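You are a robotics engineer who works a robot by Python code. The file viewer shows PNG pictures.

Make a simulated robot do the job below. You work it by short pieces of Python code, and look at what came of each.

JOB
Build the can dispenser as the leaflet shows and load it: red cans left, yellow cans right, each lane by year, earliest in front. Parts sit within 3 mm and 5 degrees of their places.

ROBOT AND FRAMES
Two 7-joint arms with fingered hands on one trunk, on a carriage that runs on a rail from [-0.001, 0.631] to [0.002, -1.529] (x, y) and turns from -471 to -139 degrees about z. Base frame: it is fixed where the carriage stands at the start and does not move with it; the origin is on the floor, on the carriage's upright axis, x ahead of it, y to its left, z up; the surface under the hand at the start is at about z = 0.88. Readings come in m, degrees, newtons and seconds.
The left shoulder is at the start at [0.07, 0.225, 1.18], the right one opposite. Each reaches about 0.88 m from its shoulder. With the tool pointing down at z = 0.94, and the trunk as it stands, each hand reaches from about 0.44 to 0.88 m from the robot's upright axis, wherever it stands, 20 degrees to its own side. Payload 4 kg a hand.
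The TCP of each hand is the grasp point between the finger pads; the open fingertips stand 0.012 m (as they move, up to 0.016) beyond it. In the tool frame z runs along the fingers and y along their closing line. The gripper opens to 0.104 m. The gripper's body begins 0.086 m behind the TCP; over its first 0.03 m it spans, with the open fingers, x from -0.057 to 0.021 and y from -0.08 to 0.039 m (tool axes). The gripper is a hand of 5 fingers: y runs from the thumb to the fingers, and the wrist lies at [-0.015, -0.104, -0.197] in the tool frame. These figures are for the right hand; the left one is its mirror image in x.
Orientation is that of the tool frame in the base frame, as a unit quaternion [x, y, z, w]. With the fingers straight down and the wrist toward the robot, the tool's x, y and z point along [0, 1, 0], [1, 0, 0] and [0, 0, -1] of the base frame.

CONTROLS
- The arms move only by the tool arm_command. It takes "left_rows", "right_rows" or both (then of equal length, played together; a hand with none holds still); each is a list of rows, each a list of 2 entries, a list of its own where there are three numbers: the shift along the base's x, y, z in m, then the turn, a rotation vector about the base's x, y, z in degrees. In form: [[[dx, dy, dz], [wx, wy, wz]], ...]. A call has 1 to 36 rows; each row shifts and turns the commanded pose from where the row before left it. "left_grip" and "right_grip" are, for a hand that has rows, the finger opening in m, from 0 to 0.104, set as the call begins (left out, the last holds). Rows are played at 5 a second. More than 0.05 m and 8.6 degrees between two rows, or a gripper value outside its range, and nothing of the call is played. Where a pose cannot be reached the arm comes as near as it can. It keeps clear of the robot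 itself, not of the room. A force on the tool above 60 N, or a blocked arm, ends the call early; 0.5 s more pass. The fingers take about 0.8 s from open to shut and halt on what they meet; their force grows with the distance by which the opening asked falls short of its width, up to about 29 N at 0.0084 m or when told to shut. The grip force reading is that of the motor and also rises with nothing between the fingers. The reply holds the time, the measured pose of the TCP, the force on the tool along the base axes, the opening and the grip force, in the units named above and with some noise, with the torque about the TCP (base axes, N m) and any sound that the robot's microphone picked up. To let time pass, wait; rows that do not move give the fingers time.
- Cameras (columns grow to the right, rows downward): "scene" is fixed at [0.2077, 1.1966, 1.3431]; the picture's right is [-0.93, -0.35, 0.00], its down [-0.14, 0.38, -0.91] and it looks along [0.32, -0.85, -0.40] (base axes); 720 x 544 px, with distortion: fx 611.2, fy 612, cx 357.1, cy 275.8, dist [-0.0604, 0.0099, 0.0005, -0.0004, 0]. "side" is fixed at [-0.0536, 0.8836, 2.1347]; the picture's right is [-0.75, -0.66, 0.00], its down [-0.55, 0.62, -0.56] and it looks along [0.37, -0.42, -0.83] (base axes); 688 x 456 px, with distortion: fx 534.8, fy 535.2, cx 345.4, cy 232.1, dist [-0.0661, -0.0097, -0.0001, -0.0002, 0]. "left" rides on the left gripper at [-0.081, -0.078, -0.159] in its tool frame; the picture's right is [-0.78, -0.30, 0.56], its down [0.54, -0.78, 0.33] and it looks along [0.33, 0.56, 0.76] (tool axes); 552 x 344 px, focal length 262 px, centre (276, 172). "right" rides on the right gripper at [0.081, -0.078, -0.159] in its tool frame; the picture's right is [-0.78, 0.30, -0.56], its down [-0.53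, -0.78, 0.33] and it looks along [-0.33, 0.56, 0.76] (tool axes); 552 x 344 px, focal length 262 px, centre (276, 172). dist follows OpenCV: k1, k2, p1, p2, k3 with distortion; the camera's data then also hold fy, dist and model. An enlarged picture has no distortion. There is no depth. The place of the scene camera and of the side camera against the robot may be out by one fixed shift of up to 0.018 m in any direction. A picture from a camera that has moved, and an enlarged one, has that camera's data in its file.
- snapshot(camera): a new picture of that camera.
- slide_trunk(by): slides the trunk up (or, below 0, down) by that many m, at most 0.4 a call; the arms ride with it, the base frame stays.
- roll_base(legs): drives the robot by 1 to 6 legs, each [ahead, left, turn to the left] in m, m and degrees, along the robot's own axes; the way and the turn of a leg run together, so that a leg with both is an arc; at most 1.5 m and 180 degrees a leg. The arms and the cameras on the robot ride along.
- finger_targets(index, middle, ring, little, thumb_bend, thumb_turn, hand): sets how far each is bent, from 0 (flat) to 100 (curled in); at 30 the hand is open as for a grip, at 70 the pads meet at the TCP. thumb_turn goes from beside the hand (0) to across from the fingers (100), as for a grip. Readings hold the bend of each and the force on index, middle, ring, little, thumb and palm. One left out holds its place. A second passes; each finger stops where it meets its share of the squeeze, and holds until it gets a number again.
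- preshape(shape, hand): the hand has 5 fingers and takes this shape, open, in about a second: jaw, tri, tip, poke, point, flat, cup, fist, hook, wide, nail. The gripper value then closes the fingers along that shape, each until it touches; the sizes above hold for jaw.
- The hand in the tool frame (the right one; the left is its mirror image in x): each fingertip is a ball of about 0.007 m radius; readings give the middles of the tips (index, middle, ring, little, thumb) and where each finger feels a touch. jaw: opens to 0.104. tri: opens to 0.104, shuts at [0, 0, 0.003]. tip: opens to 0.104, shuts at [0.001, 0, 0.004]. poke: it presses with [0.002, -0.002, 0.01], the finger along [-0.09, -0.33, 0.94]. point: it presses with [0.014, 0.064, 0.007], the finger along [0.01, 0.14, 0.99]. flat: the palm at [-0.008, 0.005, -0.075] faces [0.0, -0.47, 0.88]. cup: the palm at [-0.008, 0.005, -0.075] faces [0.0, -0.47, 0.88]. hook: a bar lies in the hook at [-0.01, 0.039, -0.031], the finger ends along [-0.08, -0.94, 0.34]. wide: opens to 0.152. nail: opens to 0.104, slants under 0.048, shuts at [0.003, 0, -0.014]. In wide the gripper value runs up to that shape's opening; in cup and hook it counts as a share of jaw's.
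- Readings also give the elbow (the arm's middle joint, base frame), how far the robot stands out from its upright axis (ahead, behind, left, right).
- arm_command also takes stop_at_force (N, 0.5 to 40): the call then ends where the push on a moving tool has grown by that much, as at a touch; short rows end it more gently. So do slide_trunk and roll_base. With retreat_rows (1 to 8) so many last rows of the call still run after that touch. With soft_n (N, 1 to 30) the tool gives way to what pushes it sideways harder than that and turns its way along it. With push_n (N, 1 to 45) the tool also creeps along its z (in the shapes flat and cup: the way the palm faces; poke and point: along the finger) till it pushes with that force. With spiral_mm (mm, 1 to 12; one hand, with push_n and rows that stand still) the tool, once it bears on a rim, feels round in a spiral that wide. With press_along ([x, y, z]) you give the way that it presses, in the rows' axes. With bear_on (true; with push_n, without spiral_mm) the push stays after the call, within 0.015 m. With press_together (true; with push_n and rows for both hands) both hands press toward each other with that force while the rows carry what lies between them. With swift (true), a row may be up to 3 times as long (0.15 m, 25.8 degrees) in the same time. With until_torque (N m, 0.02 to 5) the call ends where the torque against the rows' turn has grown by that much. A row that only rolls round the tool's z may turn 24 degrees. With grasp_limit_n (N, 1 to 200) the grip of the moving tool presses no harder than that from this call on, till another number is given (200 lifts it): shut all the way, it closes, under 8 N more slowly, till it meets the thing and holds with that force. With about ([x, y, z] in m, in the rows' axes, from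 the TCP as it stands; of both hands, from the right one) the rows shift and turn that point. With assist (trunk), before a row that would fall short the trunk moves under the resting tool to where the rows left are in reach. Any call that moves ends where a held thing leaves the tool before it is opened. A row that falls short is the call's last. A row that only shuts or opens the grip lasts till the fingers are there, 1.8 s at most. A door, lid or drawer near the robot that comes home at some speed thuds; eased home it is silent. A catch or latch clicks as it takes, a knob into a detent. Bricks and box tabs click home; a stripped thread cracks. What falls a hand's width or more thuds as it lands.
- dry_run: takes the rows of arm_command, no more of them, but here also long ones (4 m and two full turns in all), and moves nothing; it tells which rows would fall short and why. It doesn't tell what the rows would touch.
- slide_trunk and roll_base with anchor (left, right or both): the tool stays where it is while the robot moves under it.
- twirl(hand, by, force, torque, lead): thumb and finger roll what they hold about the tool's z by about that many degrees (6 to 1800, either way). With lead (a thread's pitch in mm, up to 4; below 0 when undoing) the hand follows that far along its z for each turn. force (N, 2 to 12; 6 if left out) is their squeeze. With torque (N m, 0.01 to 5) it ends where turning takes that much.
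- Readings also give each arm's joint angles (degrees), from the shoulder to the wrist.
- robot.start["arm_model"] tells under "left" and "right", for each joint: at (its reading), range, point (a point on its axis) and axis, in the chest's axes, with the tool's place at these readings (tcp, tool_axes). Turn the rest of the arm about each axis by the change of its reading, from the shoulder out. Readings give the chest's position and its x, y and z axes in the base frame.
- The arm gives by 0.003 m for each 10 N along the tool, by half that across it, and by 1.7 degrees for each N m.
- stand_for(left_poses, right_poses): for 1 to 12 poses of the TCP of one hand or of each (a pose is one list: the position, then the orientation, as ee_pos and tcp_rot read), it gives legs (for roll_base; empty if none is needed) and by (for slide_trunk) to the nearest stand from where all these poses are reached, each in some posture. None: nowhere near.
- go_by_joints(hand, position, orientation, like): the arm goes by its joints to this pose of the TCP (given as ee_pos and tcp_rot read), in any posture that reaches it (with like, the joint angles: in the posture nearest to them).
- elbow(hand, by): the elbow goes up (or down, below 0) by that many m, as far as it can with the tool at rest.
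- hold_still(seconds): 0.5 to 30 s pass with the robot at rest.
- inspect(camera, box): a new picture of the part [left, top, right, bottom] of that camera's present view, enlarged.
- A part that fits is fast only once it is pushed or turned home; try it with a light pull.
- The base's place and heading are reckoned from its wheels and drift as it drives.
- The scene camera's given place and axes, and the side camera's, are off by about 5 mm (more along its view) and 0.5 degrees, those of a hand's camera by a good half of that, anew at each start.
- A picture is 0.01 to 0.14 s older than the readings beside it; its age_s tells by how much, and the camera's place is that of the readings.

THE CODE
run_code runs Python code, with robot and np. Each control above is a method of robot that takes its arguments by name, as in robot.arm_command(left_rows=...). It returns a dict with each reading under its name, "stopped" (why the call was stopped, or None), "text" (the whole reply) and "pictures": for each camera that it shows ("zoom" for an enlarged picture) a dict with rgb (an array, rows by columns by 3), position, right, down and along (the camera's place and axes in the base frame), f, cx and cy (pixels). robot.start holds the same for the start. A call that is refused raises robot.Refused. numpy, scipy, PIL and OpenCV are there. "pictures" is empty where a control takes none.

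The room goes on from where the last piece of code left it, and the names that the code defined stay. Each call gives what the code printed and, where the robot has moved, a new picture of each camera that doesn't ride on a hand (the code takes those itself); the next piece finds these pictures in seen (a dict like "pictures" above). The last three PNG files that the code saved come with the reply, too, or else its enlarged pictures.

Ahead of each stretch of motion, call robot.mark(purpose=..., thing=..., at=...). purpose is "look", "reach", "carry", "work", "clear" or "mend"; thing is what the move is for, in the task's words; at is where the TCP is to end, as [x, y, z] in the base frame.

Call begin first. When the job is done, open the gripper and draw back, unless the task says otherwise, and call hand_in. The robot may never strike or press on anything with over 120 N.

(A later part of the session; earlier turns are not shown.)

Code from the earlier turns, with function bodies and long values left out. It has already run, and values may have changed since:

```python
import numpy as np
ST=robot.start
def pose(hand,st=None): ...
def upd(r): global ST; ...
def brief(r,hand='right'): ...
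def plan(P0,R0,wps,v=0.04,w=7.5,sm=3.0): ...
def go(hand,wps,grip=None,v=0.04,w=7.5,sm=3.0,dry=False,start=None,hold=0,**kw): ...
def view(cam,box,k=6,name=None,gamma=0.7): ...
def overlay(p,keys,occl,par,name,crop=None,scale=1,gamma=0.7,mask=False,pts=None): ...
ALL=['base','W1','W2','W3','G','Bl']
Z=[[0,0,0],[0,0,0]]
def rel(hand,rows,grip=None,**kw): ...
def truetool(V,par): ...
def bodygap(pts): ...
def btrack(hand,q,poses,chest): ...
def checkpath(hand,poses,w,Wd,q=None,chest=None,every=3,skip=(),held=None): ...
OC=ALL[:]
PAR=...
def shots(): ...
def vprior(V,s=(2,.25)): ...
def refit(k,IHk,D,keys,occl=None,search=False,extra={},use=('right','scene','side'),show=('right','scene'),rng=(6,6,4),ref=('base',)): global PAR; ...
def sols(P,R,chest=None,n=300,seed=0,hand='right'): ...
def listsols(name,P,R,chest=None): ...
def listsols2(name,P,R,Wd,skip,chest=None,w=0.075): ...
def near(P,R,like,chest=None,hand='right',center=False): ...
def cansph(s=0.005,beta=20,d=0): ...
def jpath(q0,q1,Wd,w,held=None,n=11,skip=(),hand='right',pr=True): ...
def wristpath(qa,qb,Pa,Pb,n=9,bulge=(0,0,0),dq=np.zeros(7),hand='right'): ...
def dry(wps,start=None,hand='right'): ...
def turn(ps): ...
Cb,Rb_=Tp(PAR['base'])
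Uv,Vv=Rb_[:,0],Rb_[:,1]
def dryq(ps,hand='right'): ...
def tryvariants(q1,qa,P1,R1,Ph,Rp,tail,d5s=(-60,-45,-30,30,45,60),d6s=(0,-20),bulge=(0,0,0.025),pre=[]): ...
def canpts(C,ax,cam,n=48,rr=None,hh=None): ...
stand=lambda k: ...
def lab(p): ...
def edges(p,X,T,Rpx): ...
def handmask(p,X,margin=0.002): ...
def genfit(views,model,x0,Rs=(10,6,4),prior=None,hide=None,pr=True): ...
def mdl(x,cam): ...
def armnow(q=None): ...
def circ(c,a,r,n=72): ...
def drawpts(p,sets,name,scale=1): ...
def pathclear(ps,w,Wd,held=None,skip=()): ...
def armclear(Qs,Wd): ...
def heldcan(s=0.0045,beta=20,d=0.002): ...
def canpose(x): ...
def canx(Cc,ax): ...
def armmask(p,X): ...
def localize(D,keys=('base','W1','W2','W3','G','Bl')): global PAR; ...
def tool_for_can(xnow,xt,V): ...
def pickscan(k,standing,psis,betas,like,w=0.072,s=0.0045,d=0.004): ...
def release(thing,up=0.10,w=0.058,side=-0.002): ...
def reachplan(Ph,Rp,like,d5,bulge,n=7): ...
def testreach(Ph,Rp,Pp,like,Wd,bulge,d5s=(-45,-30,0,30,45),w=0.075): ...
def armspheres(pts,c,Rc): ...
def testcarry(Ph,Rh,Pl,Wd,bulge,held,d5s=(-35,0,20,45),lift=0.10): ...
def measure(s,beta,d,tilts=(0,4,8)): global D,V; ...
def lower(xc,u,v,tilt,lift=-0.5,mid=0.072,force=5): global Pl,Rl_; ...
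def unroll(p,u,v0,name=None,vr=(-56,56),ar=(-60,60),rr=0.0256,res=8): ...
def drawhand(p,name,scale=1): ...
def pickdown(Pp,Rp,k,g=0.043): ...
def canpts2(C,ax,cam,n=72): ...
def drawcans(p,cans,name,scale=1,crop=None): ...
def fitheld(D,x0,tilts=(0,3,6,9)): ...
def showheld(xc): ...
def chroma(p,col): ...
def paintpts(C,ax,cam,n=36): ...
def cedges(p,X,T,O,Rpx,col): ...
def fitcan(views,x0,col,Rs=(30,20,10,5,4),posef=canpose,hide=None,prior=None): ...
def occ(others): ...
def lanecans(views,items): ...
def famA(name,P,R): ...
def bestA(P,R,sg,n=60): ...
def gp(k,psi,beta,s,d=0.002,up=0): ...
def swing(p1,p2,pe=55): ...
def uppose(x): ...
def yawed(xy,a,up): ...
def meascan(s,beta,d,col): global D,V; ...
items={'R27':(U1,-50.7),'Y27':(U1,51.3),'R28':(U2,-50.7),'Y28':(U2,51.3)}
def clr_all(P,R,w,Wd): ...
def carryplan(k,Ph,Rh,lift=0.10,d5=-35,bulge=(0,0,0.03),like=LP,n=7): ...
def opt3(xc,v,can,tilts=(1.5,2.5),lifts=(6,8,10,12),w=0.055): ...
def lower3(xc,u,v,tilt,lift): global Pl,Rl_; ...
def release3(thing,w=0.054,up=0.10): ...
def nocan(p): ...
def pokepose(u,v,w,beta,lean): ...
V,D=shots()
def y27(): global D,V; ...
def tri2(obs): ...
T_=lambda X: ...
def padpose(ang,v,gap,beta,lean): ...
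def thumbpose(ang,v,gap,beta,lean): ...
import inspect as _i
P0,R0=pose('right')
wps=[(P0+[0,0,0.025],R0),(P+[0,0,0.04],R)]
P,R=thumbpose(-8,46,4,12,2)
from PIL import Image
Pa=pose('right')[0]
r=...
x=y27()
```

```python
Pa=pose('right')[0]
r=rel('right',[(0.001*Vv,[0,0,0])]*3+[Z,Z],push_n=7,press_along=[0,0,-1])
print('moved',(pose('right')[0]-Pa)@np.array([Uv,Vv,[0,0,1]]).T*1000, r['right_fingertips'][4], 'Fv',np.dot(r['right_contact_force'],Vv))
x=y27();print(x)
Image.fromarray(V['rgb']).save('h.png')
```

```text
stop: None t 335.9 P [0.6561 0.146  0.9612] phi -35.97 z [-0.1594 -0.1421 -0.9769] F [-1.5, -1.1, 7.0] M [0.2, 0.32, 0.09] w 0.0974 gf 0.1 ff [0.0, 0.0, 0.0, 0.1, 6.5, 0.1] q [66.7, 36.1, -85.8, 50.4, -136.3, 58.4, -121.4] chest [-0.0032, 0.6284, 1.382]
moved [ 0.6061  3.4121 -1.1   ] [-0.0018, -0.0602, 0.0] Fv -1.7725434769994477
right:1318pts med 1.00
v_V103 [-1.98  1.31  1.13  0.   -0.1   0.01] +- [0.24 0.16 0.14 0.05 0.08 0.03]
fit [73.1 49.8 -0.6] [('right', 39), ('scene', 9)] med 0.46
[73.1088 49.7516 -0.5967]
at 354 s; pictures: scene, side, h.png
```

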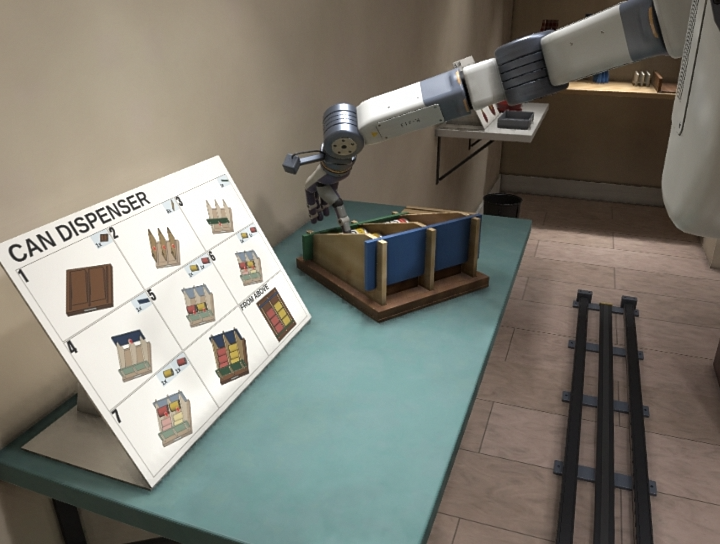

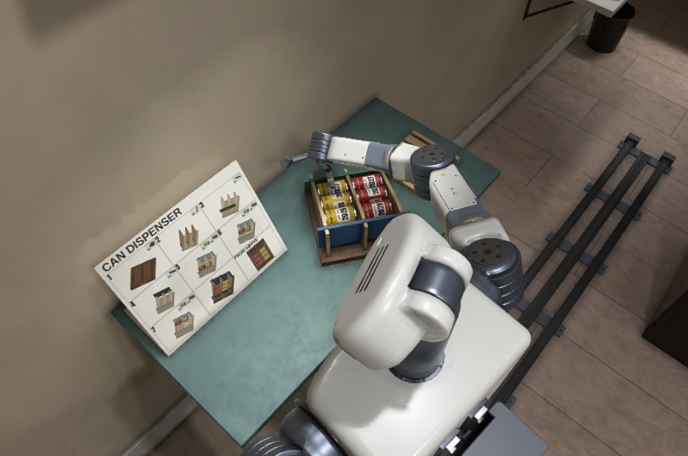

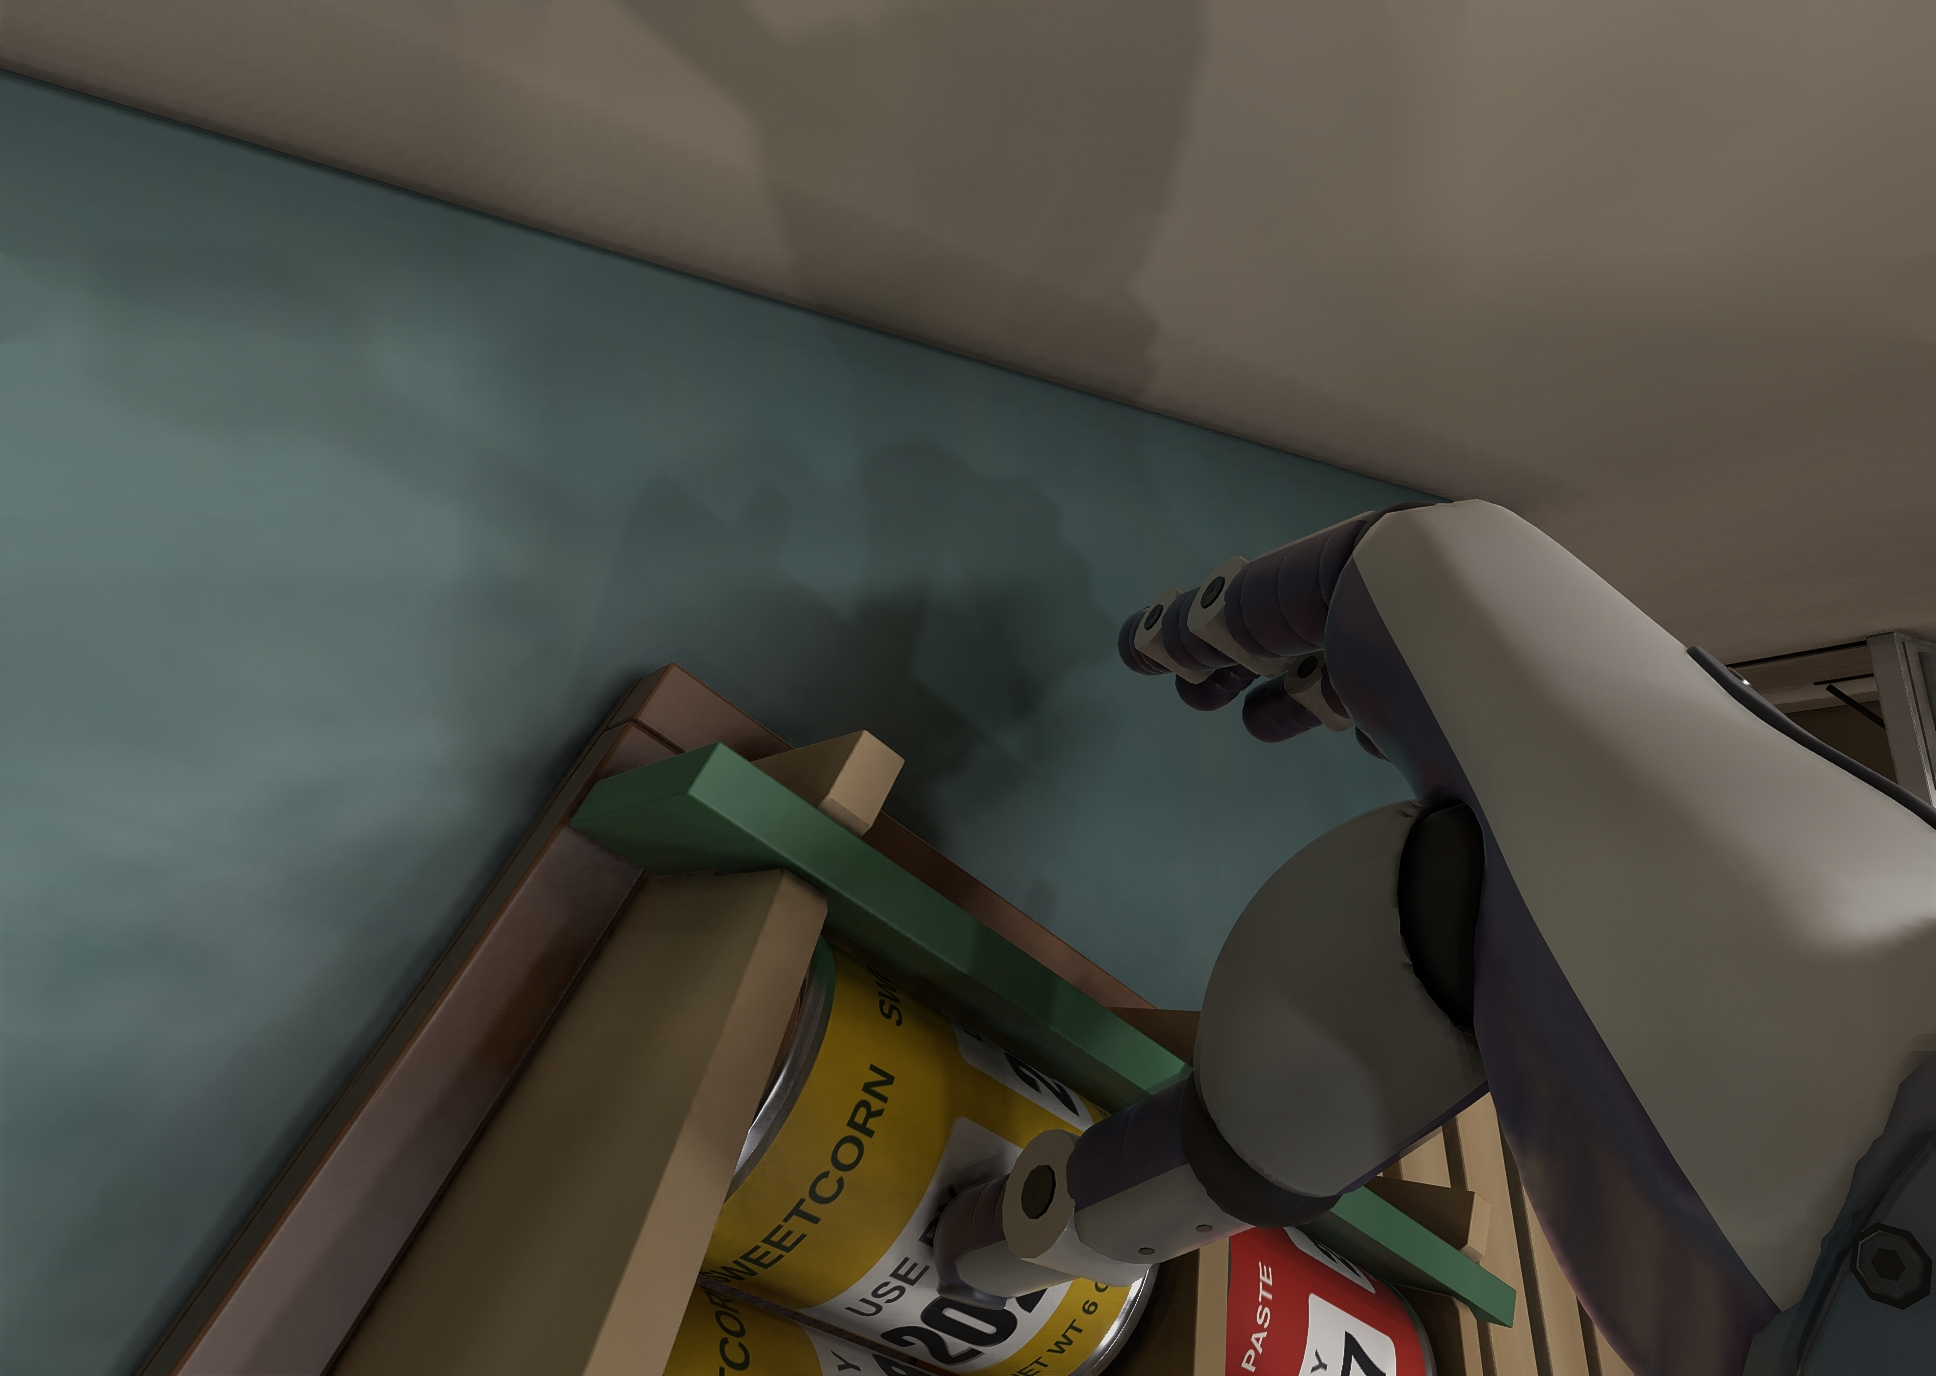

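```python
Pa=pose('right')[0]
r=rel('right',[(0.001*Vv,[0,0,0])]*2+[Z,Z],push_n=7,press_along=[0,0,-1])
print('moved',(pose('right')[0]-Pa)@np.array([Uv,Vv,[0,0,1]]).T*1000, r['right_fingertips'][4], 'Fv',np.dot(r['right_contact_force'],Vv))
x=y27();print(x)
Image.fromarray(V['rgb']).save('h.png')
```

```text
stop: None t 357.7 P [0.6579 0.1492 0.9604] phi -35.9 z [-0.156  -0.1405 -0.9777] F [-1.1, 0.6, 6.3] M [0.23, 0.32, 0.04] w 0.0975 gf 0.1 ff [0.0, 0.1, 0.0, 0.1, 6.8, 0.0] q [66.7, 35.6, -85.8, 49.9, -136.3, 58.3, -121.5] chest [-0.0034, 0.6282, 1.382]
moved [-0.4308  3.6462 -0.8   ] [-0.0029, -0.061, -0.0002] Fv -0.1632340960964013
right:612pts med 0.92
v_V104 [-0.5   2.76  2.94  0.09 -0.18 -0.23] +- [0.27 0.18 0.27 0.06 0.07 0.04]
fit [72.3 52.1 -1.5] [('right', 36), ('scene', 7)] med 0.47
[72.2781 52.104  -1.4654]
at 376 s; pictures: scene, side, h.png
```

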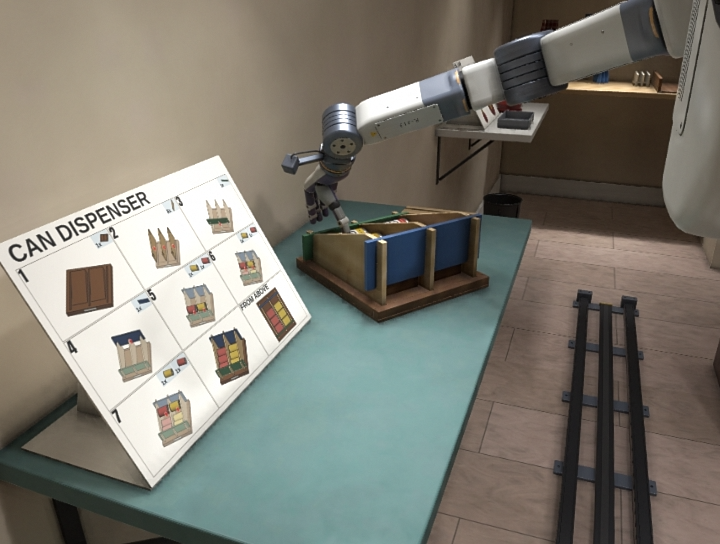

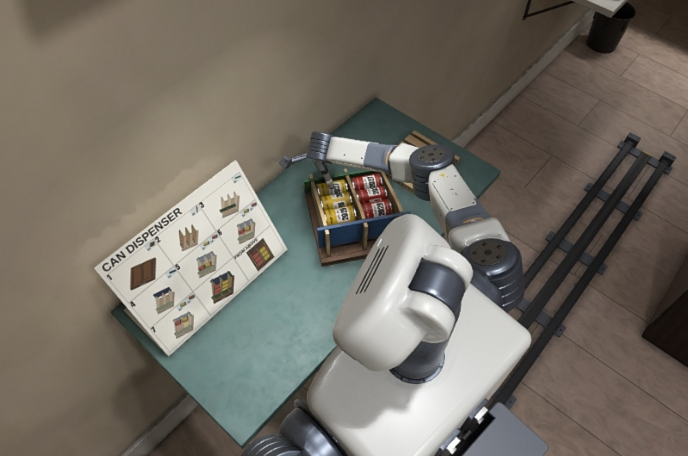

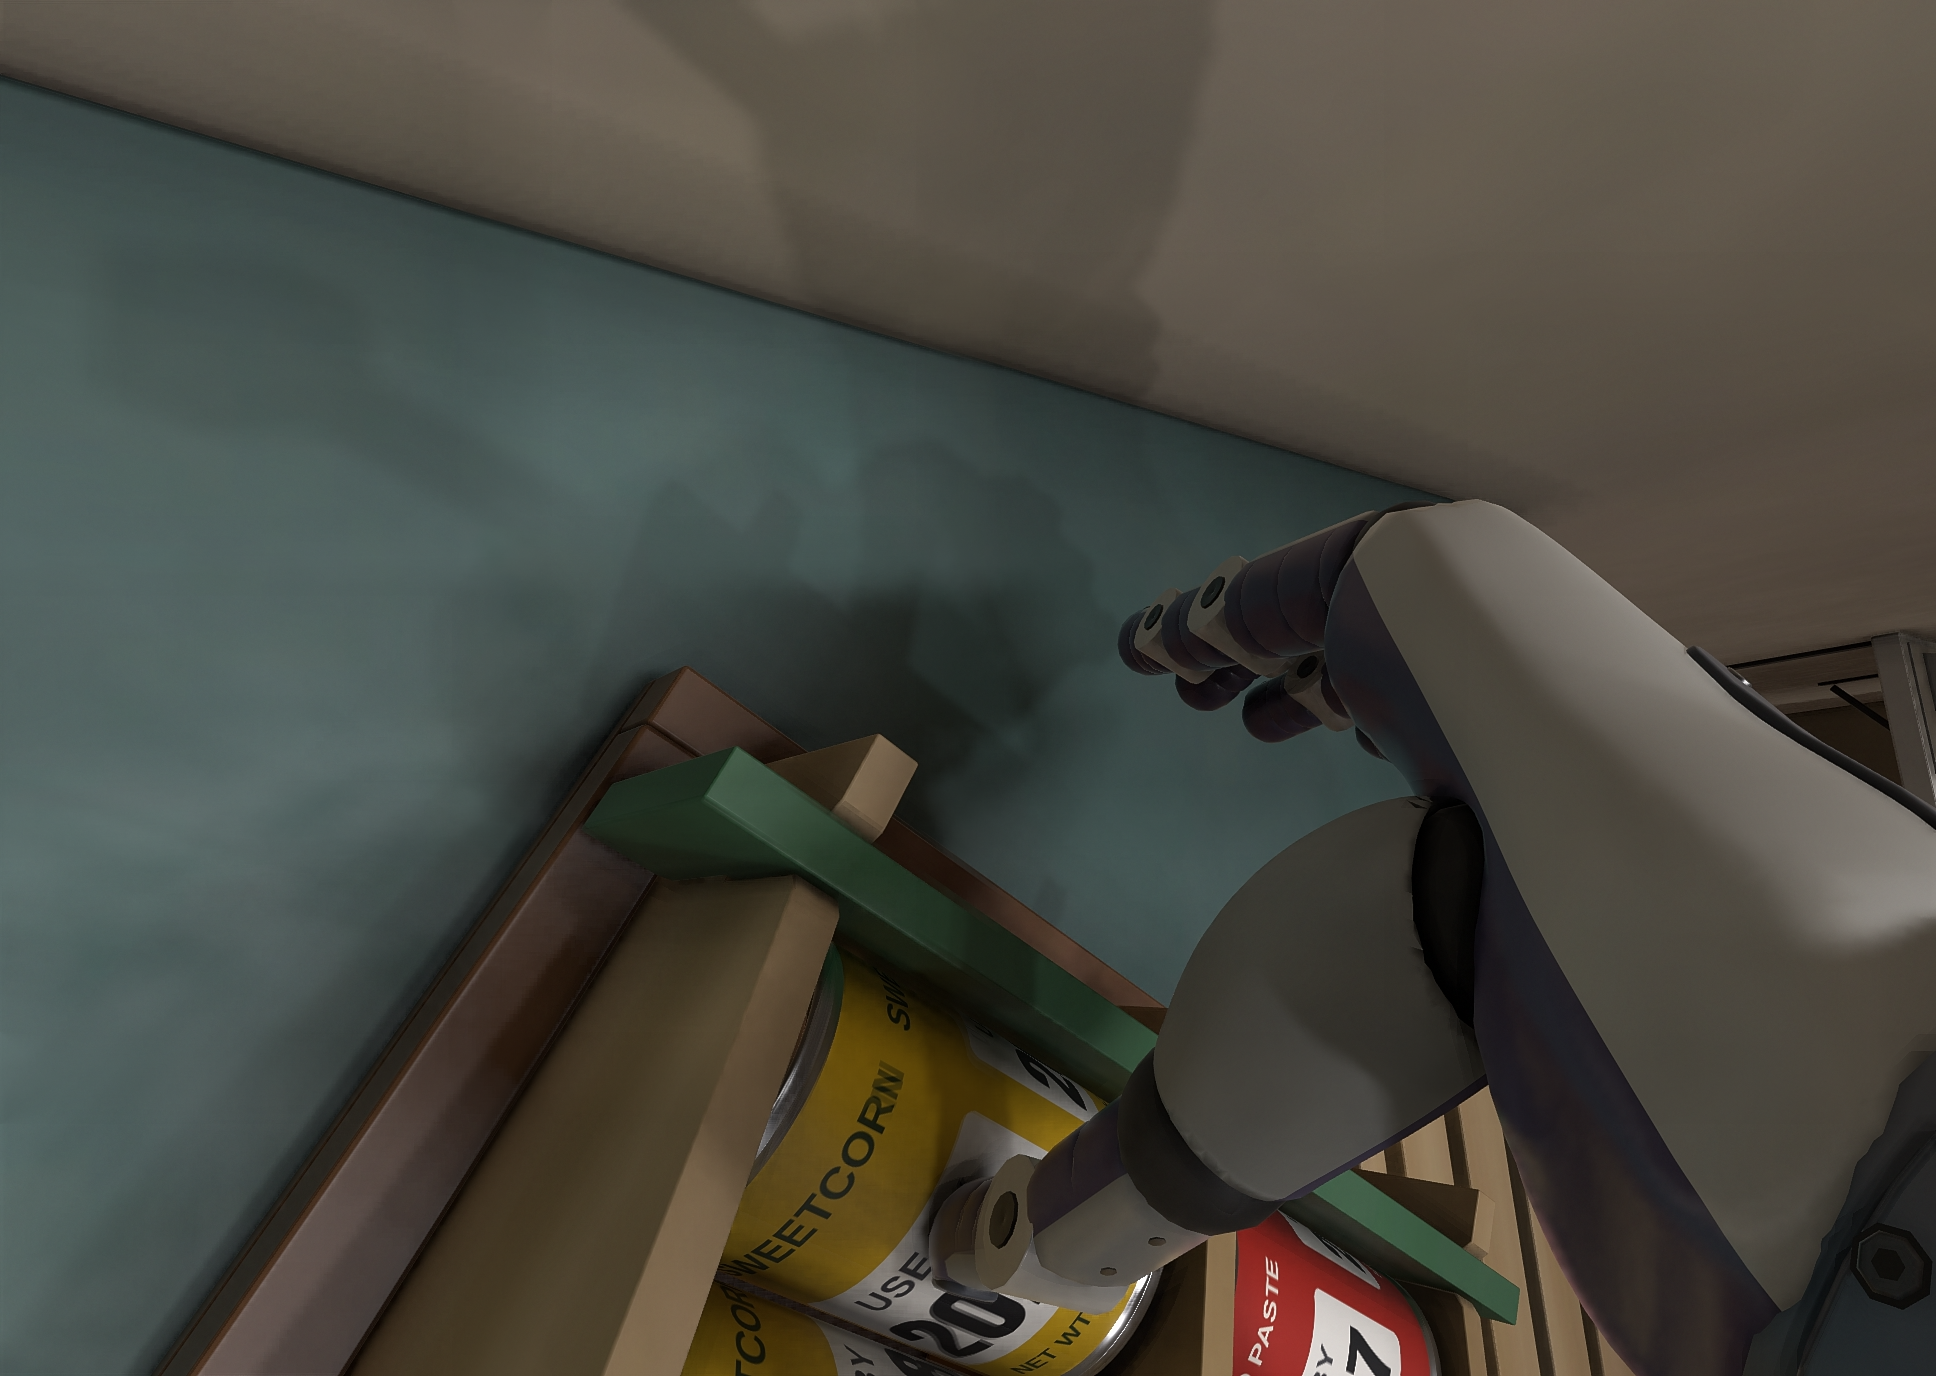

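```python
P0,R0=pose('right')
for d in ([0,0,0.16],[-0.05,0.0,0.18],[-0.10,0.02,0.18],[-0.12,0.08,0.17],[-0.15,0.05,0.18]):
    wps=[(P0+[0,0,0.05],R0),(P0+d,R0)]
    print(d,dryq(plan(P0,R0,wps,0.03,7.5,3.0)))
print(items)
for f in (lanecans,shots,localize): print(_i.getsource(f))
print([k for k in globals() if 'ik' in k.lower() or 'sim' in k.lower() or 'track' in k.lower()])
```

```text
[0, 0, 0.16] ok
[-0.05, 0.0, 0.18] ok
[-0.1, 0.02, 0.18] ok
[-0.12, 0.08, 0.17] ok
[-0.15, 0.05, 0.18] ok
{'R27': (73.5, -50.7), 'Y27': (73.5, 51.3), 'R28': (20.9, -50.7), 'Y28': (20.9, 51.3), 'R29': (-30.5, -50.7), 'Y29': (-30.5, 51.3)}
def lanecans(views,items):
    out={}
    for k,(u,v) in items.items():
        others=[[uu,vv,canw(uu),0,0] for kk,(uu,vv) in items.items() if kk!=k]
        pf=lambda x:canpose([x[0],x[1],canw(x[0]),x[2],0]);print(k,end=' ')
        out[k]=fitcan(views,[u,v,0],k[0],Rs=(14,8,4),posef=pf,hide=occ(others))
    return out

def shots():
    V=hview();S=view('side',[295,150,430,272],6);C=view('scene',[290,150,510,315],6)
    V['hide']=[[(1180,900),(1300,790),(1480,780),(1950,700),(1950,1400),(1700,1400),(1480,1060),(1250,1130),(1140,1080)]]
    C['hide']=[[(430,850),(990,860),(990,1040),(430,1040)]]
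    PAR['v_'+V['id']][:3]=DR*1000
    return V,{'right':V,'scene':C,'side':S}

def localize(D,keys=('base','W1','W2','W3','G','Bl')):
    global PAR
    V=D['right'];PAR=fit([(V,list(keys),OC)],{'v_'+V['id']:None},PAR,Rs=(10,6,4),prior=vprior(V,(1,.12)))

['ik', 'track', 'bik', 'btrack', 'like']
at 380 s; pictures: scene, side
```

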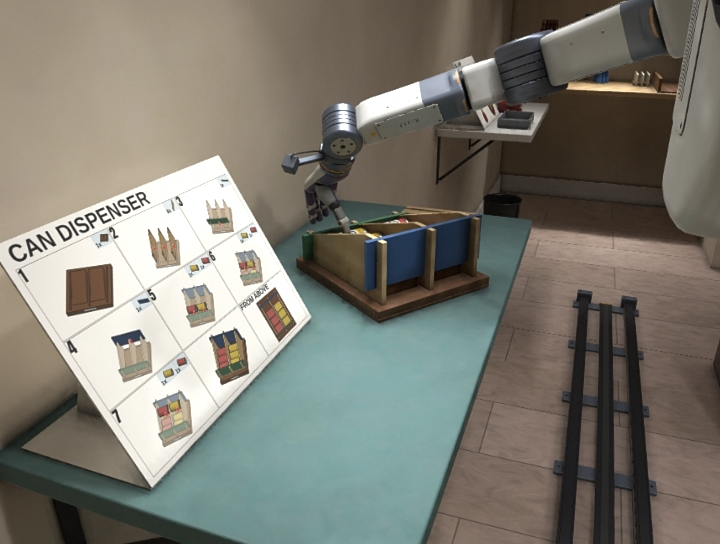

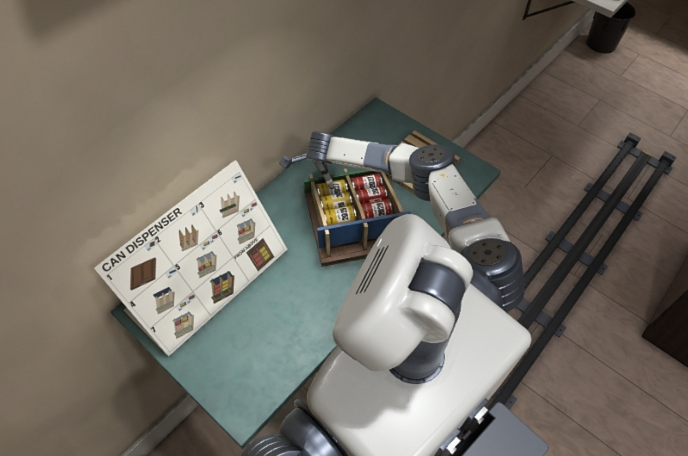

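```python
P0,R0=pose('right')
Pe=P0+[-0.13,0.07,0.18]
wps=[(P0+[0,0,0.08],R0),(Pe,R0)]
ok=dryq(plan(P0,R0,wps,0.025,7.5,3.0));print(ok)
if ok=='ok':
    robot.mark(purpose='clear',thing='loaded can dispenser',at=list(map(float,Pe)))
    r=go('right',wps,v=0.025,grip=0.104,hold=2)
    V,D=shots();localize(D)
    Image.fromarray(V['rgb']).save('h.png')
    items2={'R27':(74.7,-52),'Y27':(74.7,51.3),'R28':(21.8,-52),'Y28':(21.7,50.5),'R29':(-30.7,-51),'Y29':(-31,51)}
    out=lanecans([V,D['side']],items2)
    Image.fromarray(D['side']['rgb']).save('s.png')
    overlay(D['scene'],ALL,OC,PAR,'c.png')
```

```text
ok
stop: None t 385.9 P [0.5275 0.2189 1.1365] phi -36.16 z [-0.1509 -0.1462 -0.9777] F [0.0, 0.5, -0.8] M [-0.02, -0.04, -0.02] w 0.1007 gf 0.0 ff [0.1, 0.0, 0.1, 0.1, 0.0, 0.1] q [78.1, 59.1, -82.7, 105.9, -133.2, 91.2, -106.7] chest [-0.0001, 0.6273, 1.3815]
right:1342pts med 0.60
v_V105 [-0.66  1.53 -0.52 -0.07  0.12 -0.19] +- [0.26 0.23 0.19 0.04 0.04 0.03]
R27 fit [ 74.8 -52.3   0.1] [('right', 84), ('side', 84)] med 0.53
Y27 fit [75.4 50.8  0.7] [('right', 76), ('side', 62)] med 0.54
R28 fit [ 21.7 -52.3  -0.2] [('right', 39), ('side', 55)] med 0.47
Y28 fit [21.2 50.8  0.3] [('right', 63), ('side', 49)] med 0.09
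R29 fit [-31.6 -51.   -0.4] [('right', 44), ('side', 66)] med 0.65
Y29 fit [-31.4  51.2   0.1] [('right', 97), ('side', 60)] med 0.49
at 386 s; pictures: scene, side, h.png, s.png, c.png
```

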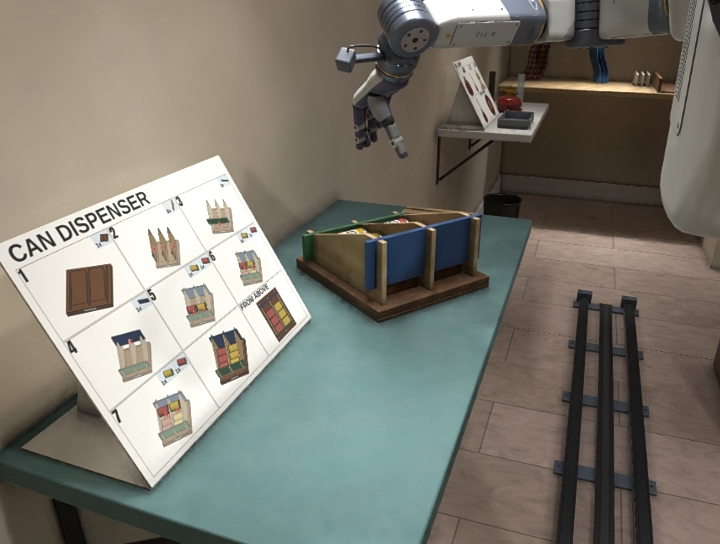

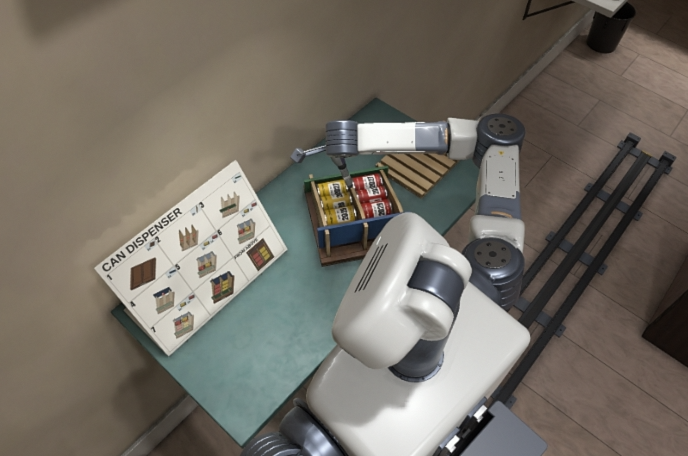

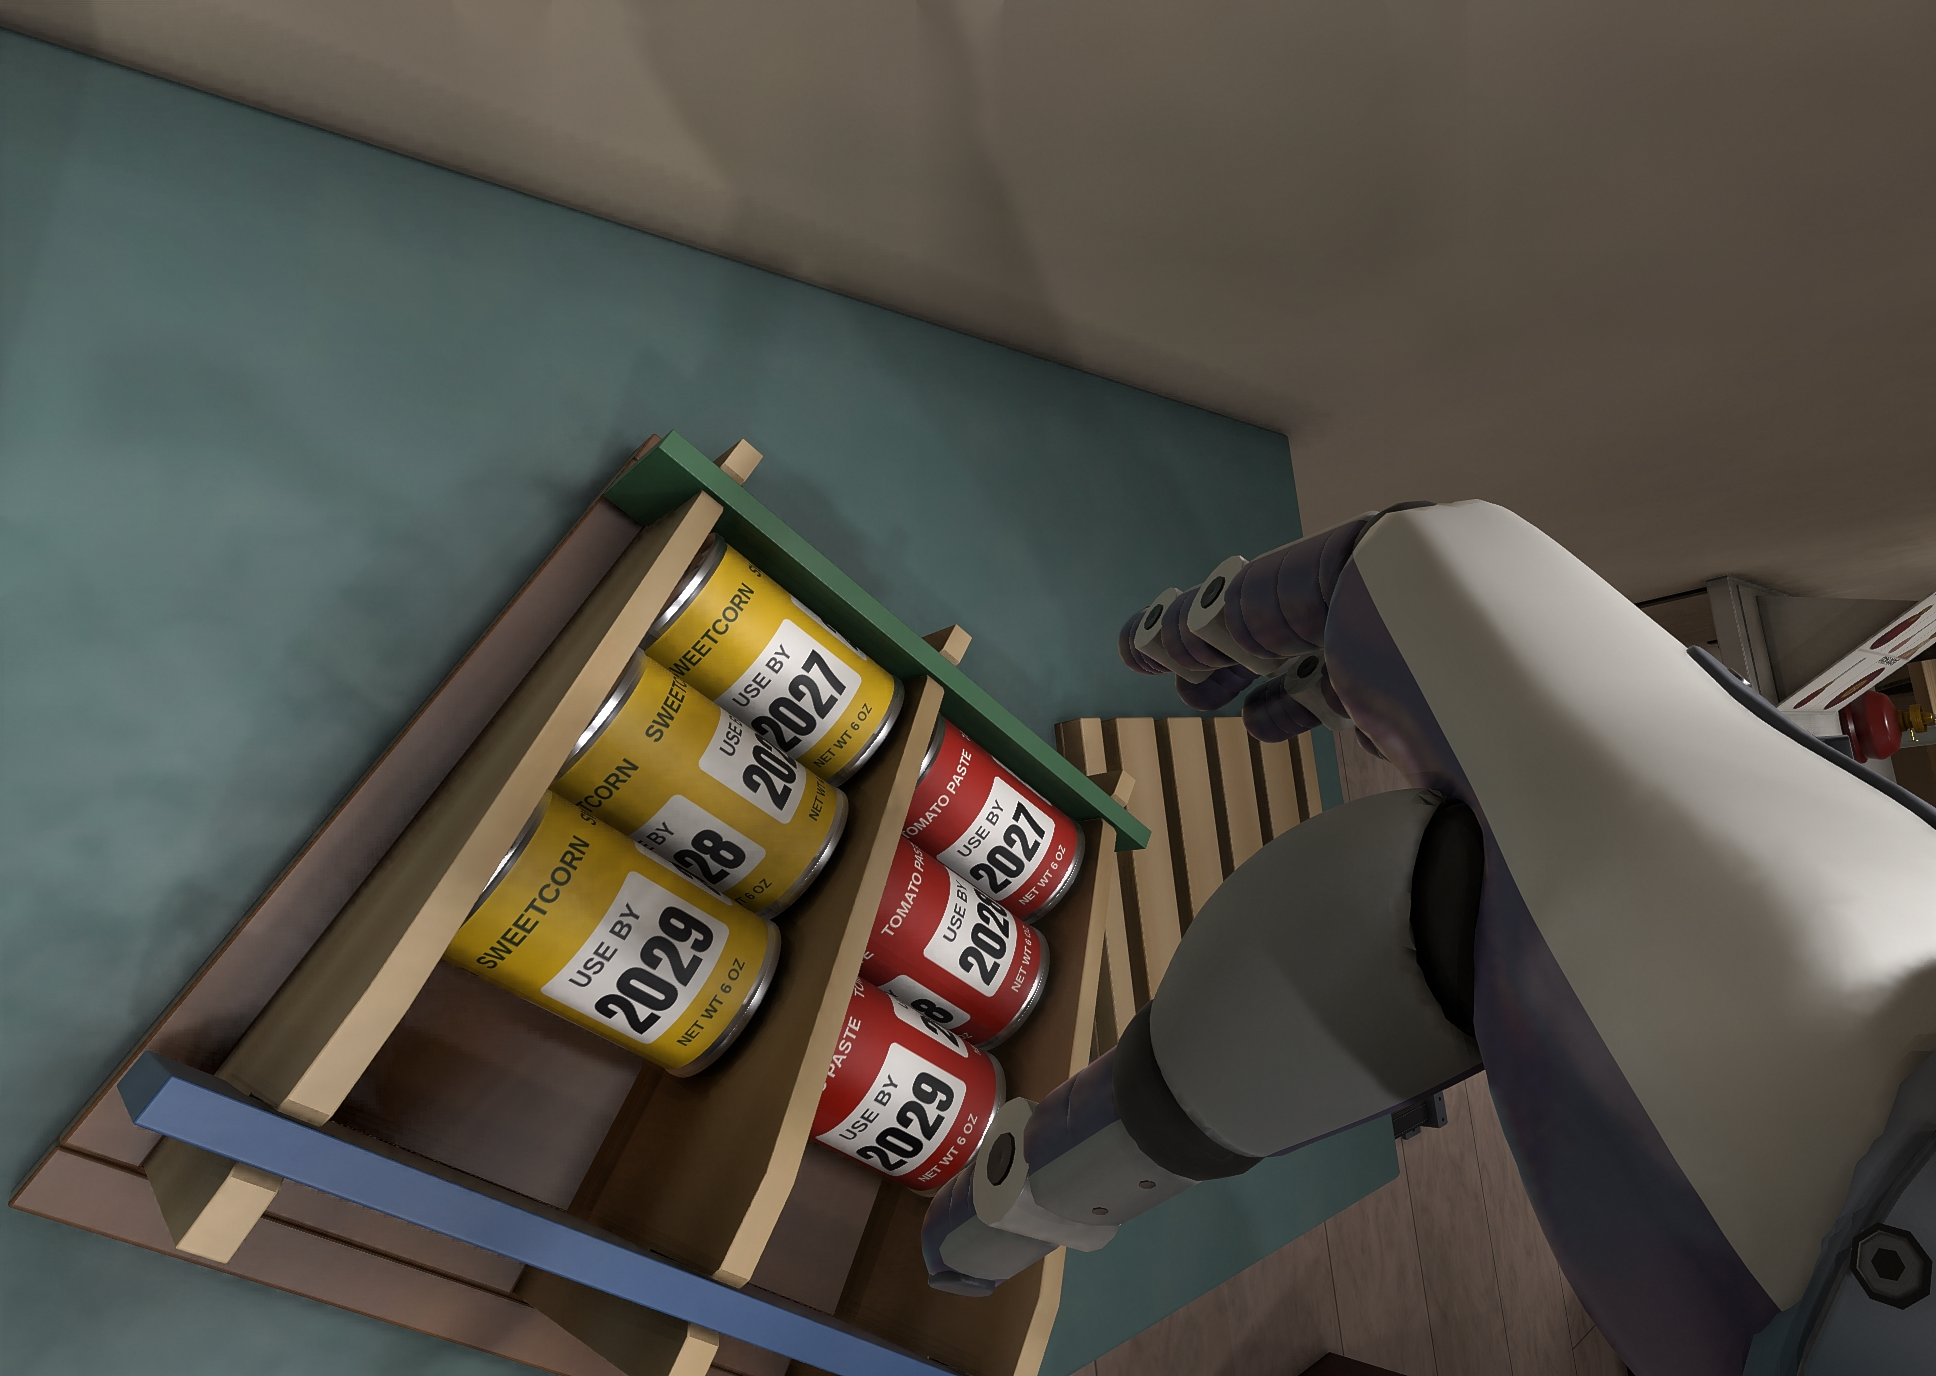

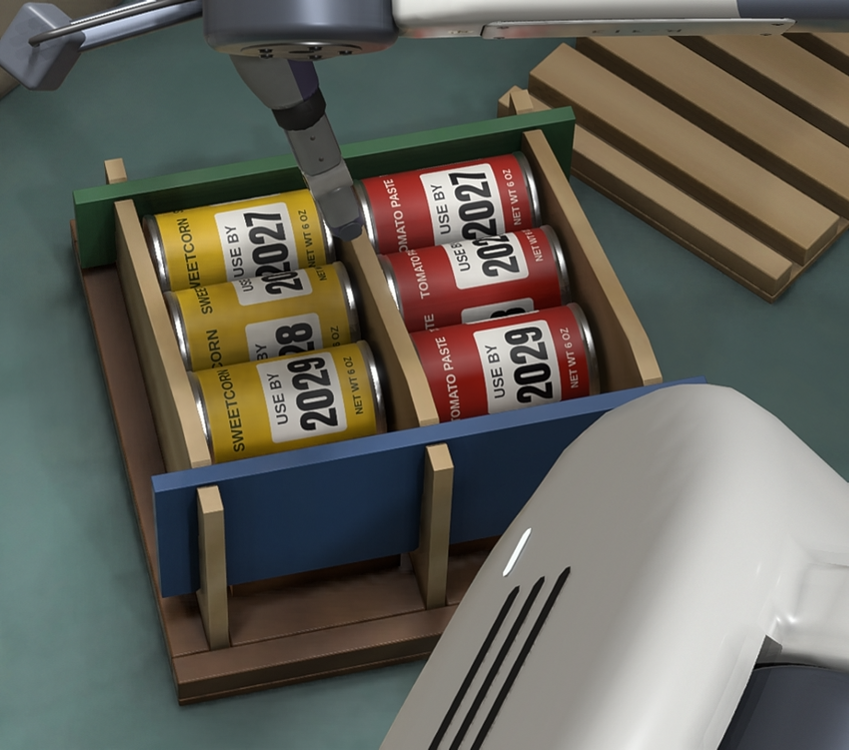

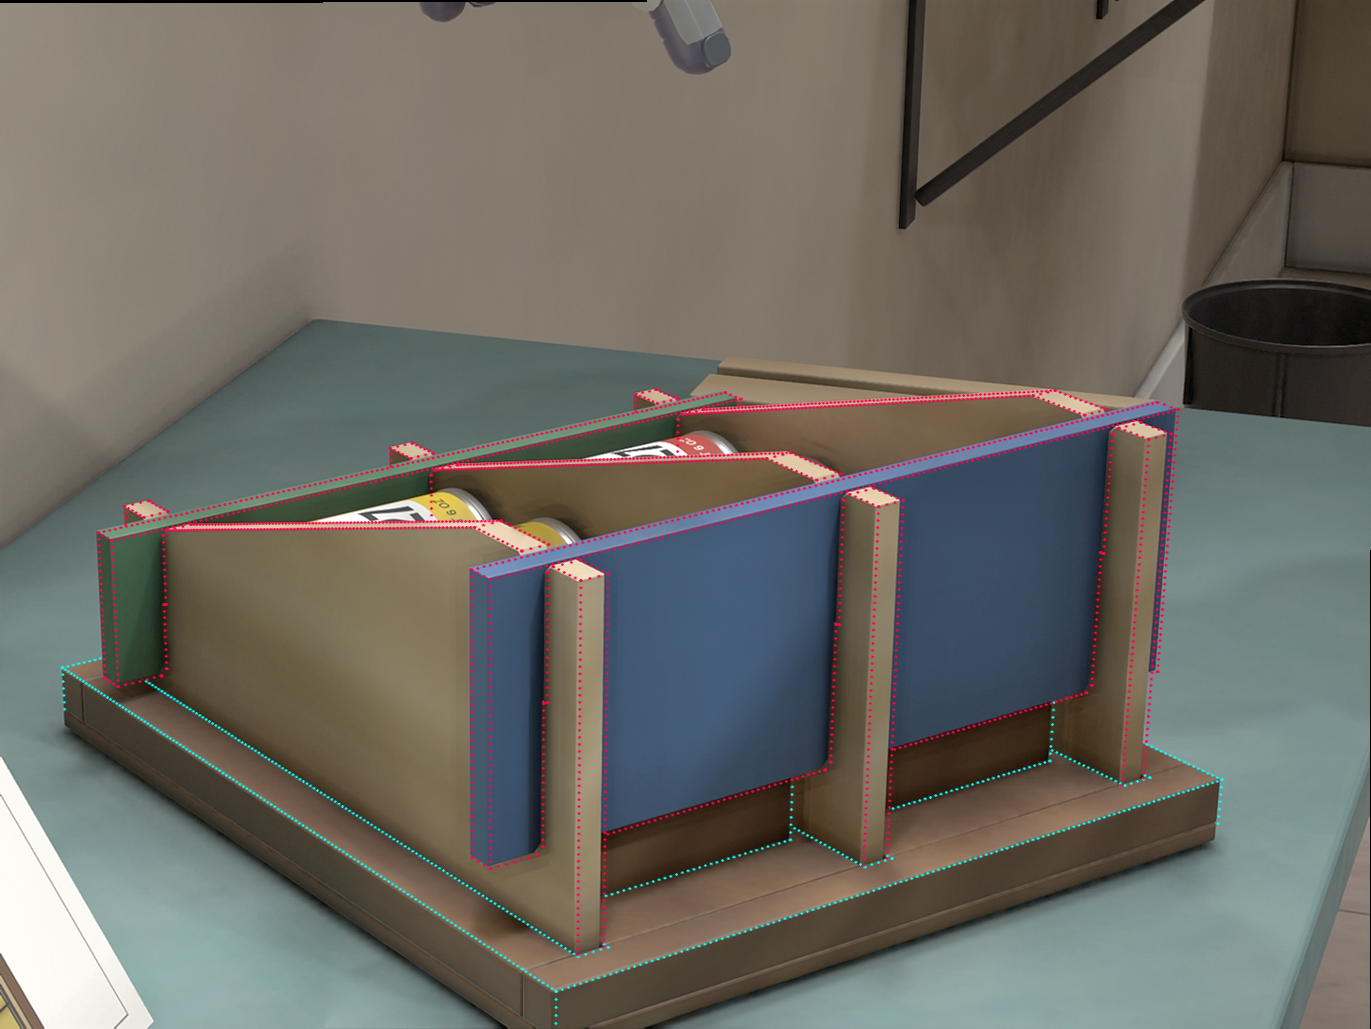

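```python
L=view('scene',[140,255,310,400],6)
Image.fromarray(L['rgb']).save('l.png')
print(ST['right_gripper_width'],ST['right_contact_force'],ST['left_gripper_width'],ST['right_shape'])
```

```text
0.1007 [0.0, 0.5, -0.8] 0.1039 jaw
at 386 s; pictures: l.png
```

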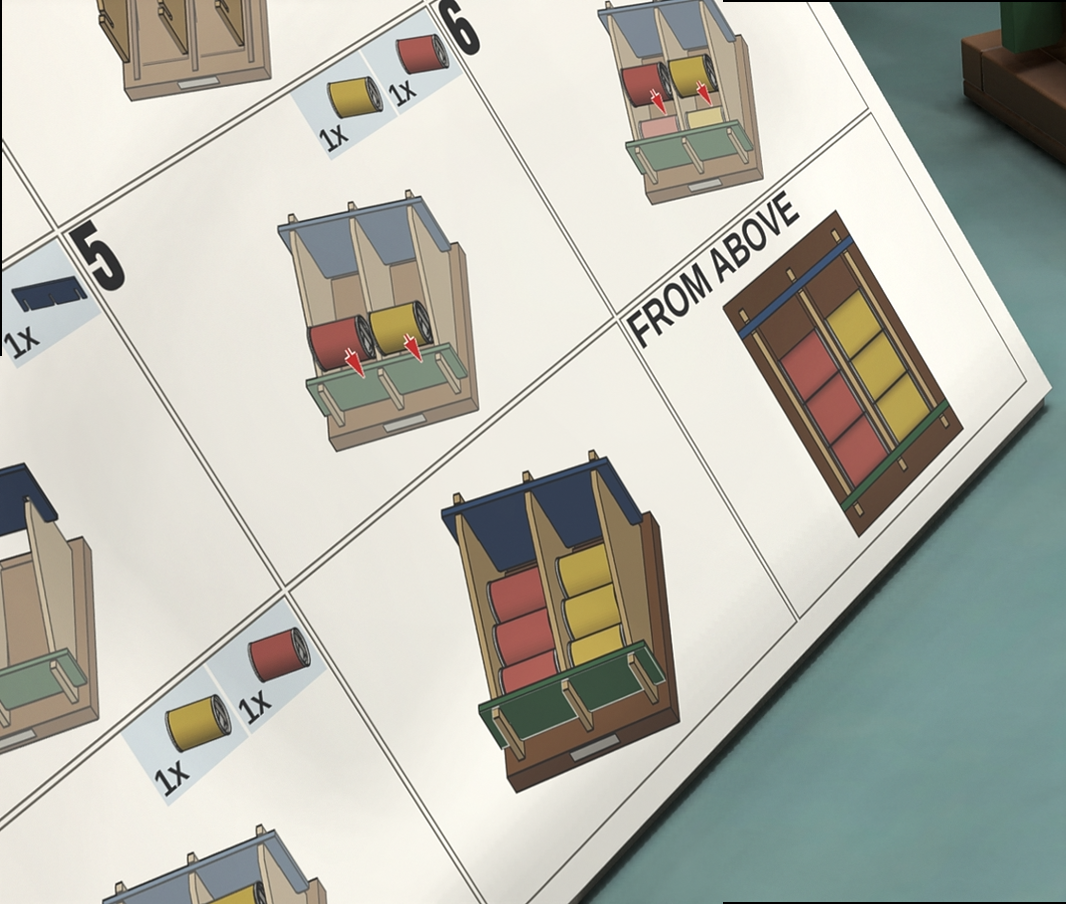

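Request:
hand_in()

```text
Handed in.
```

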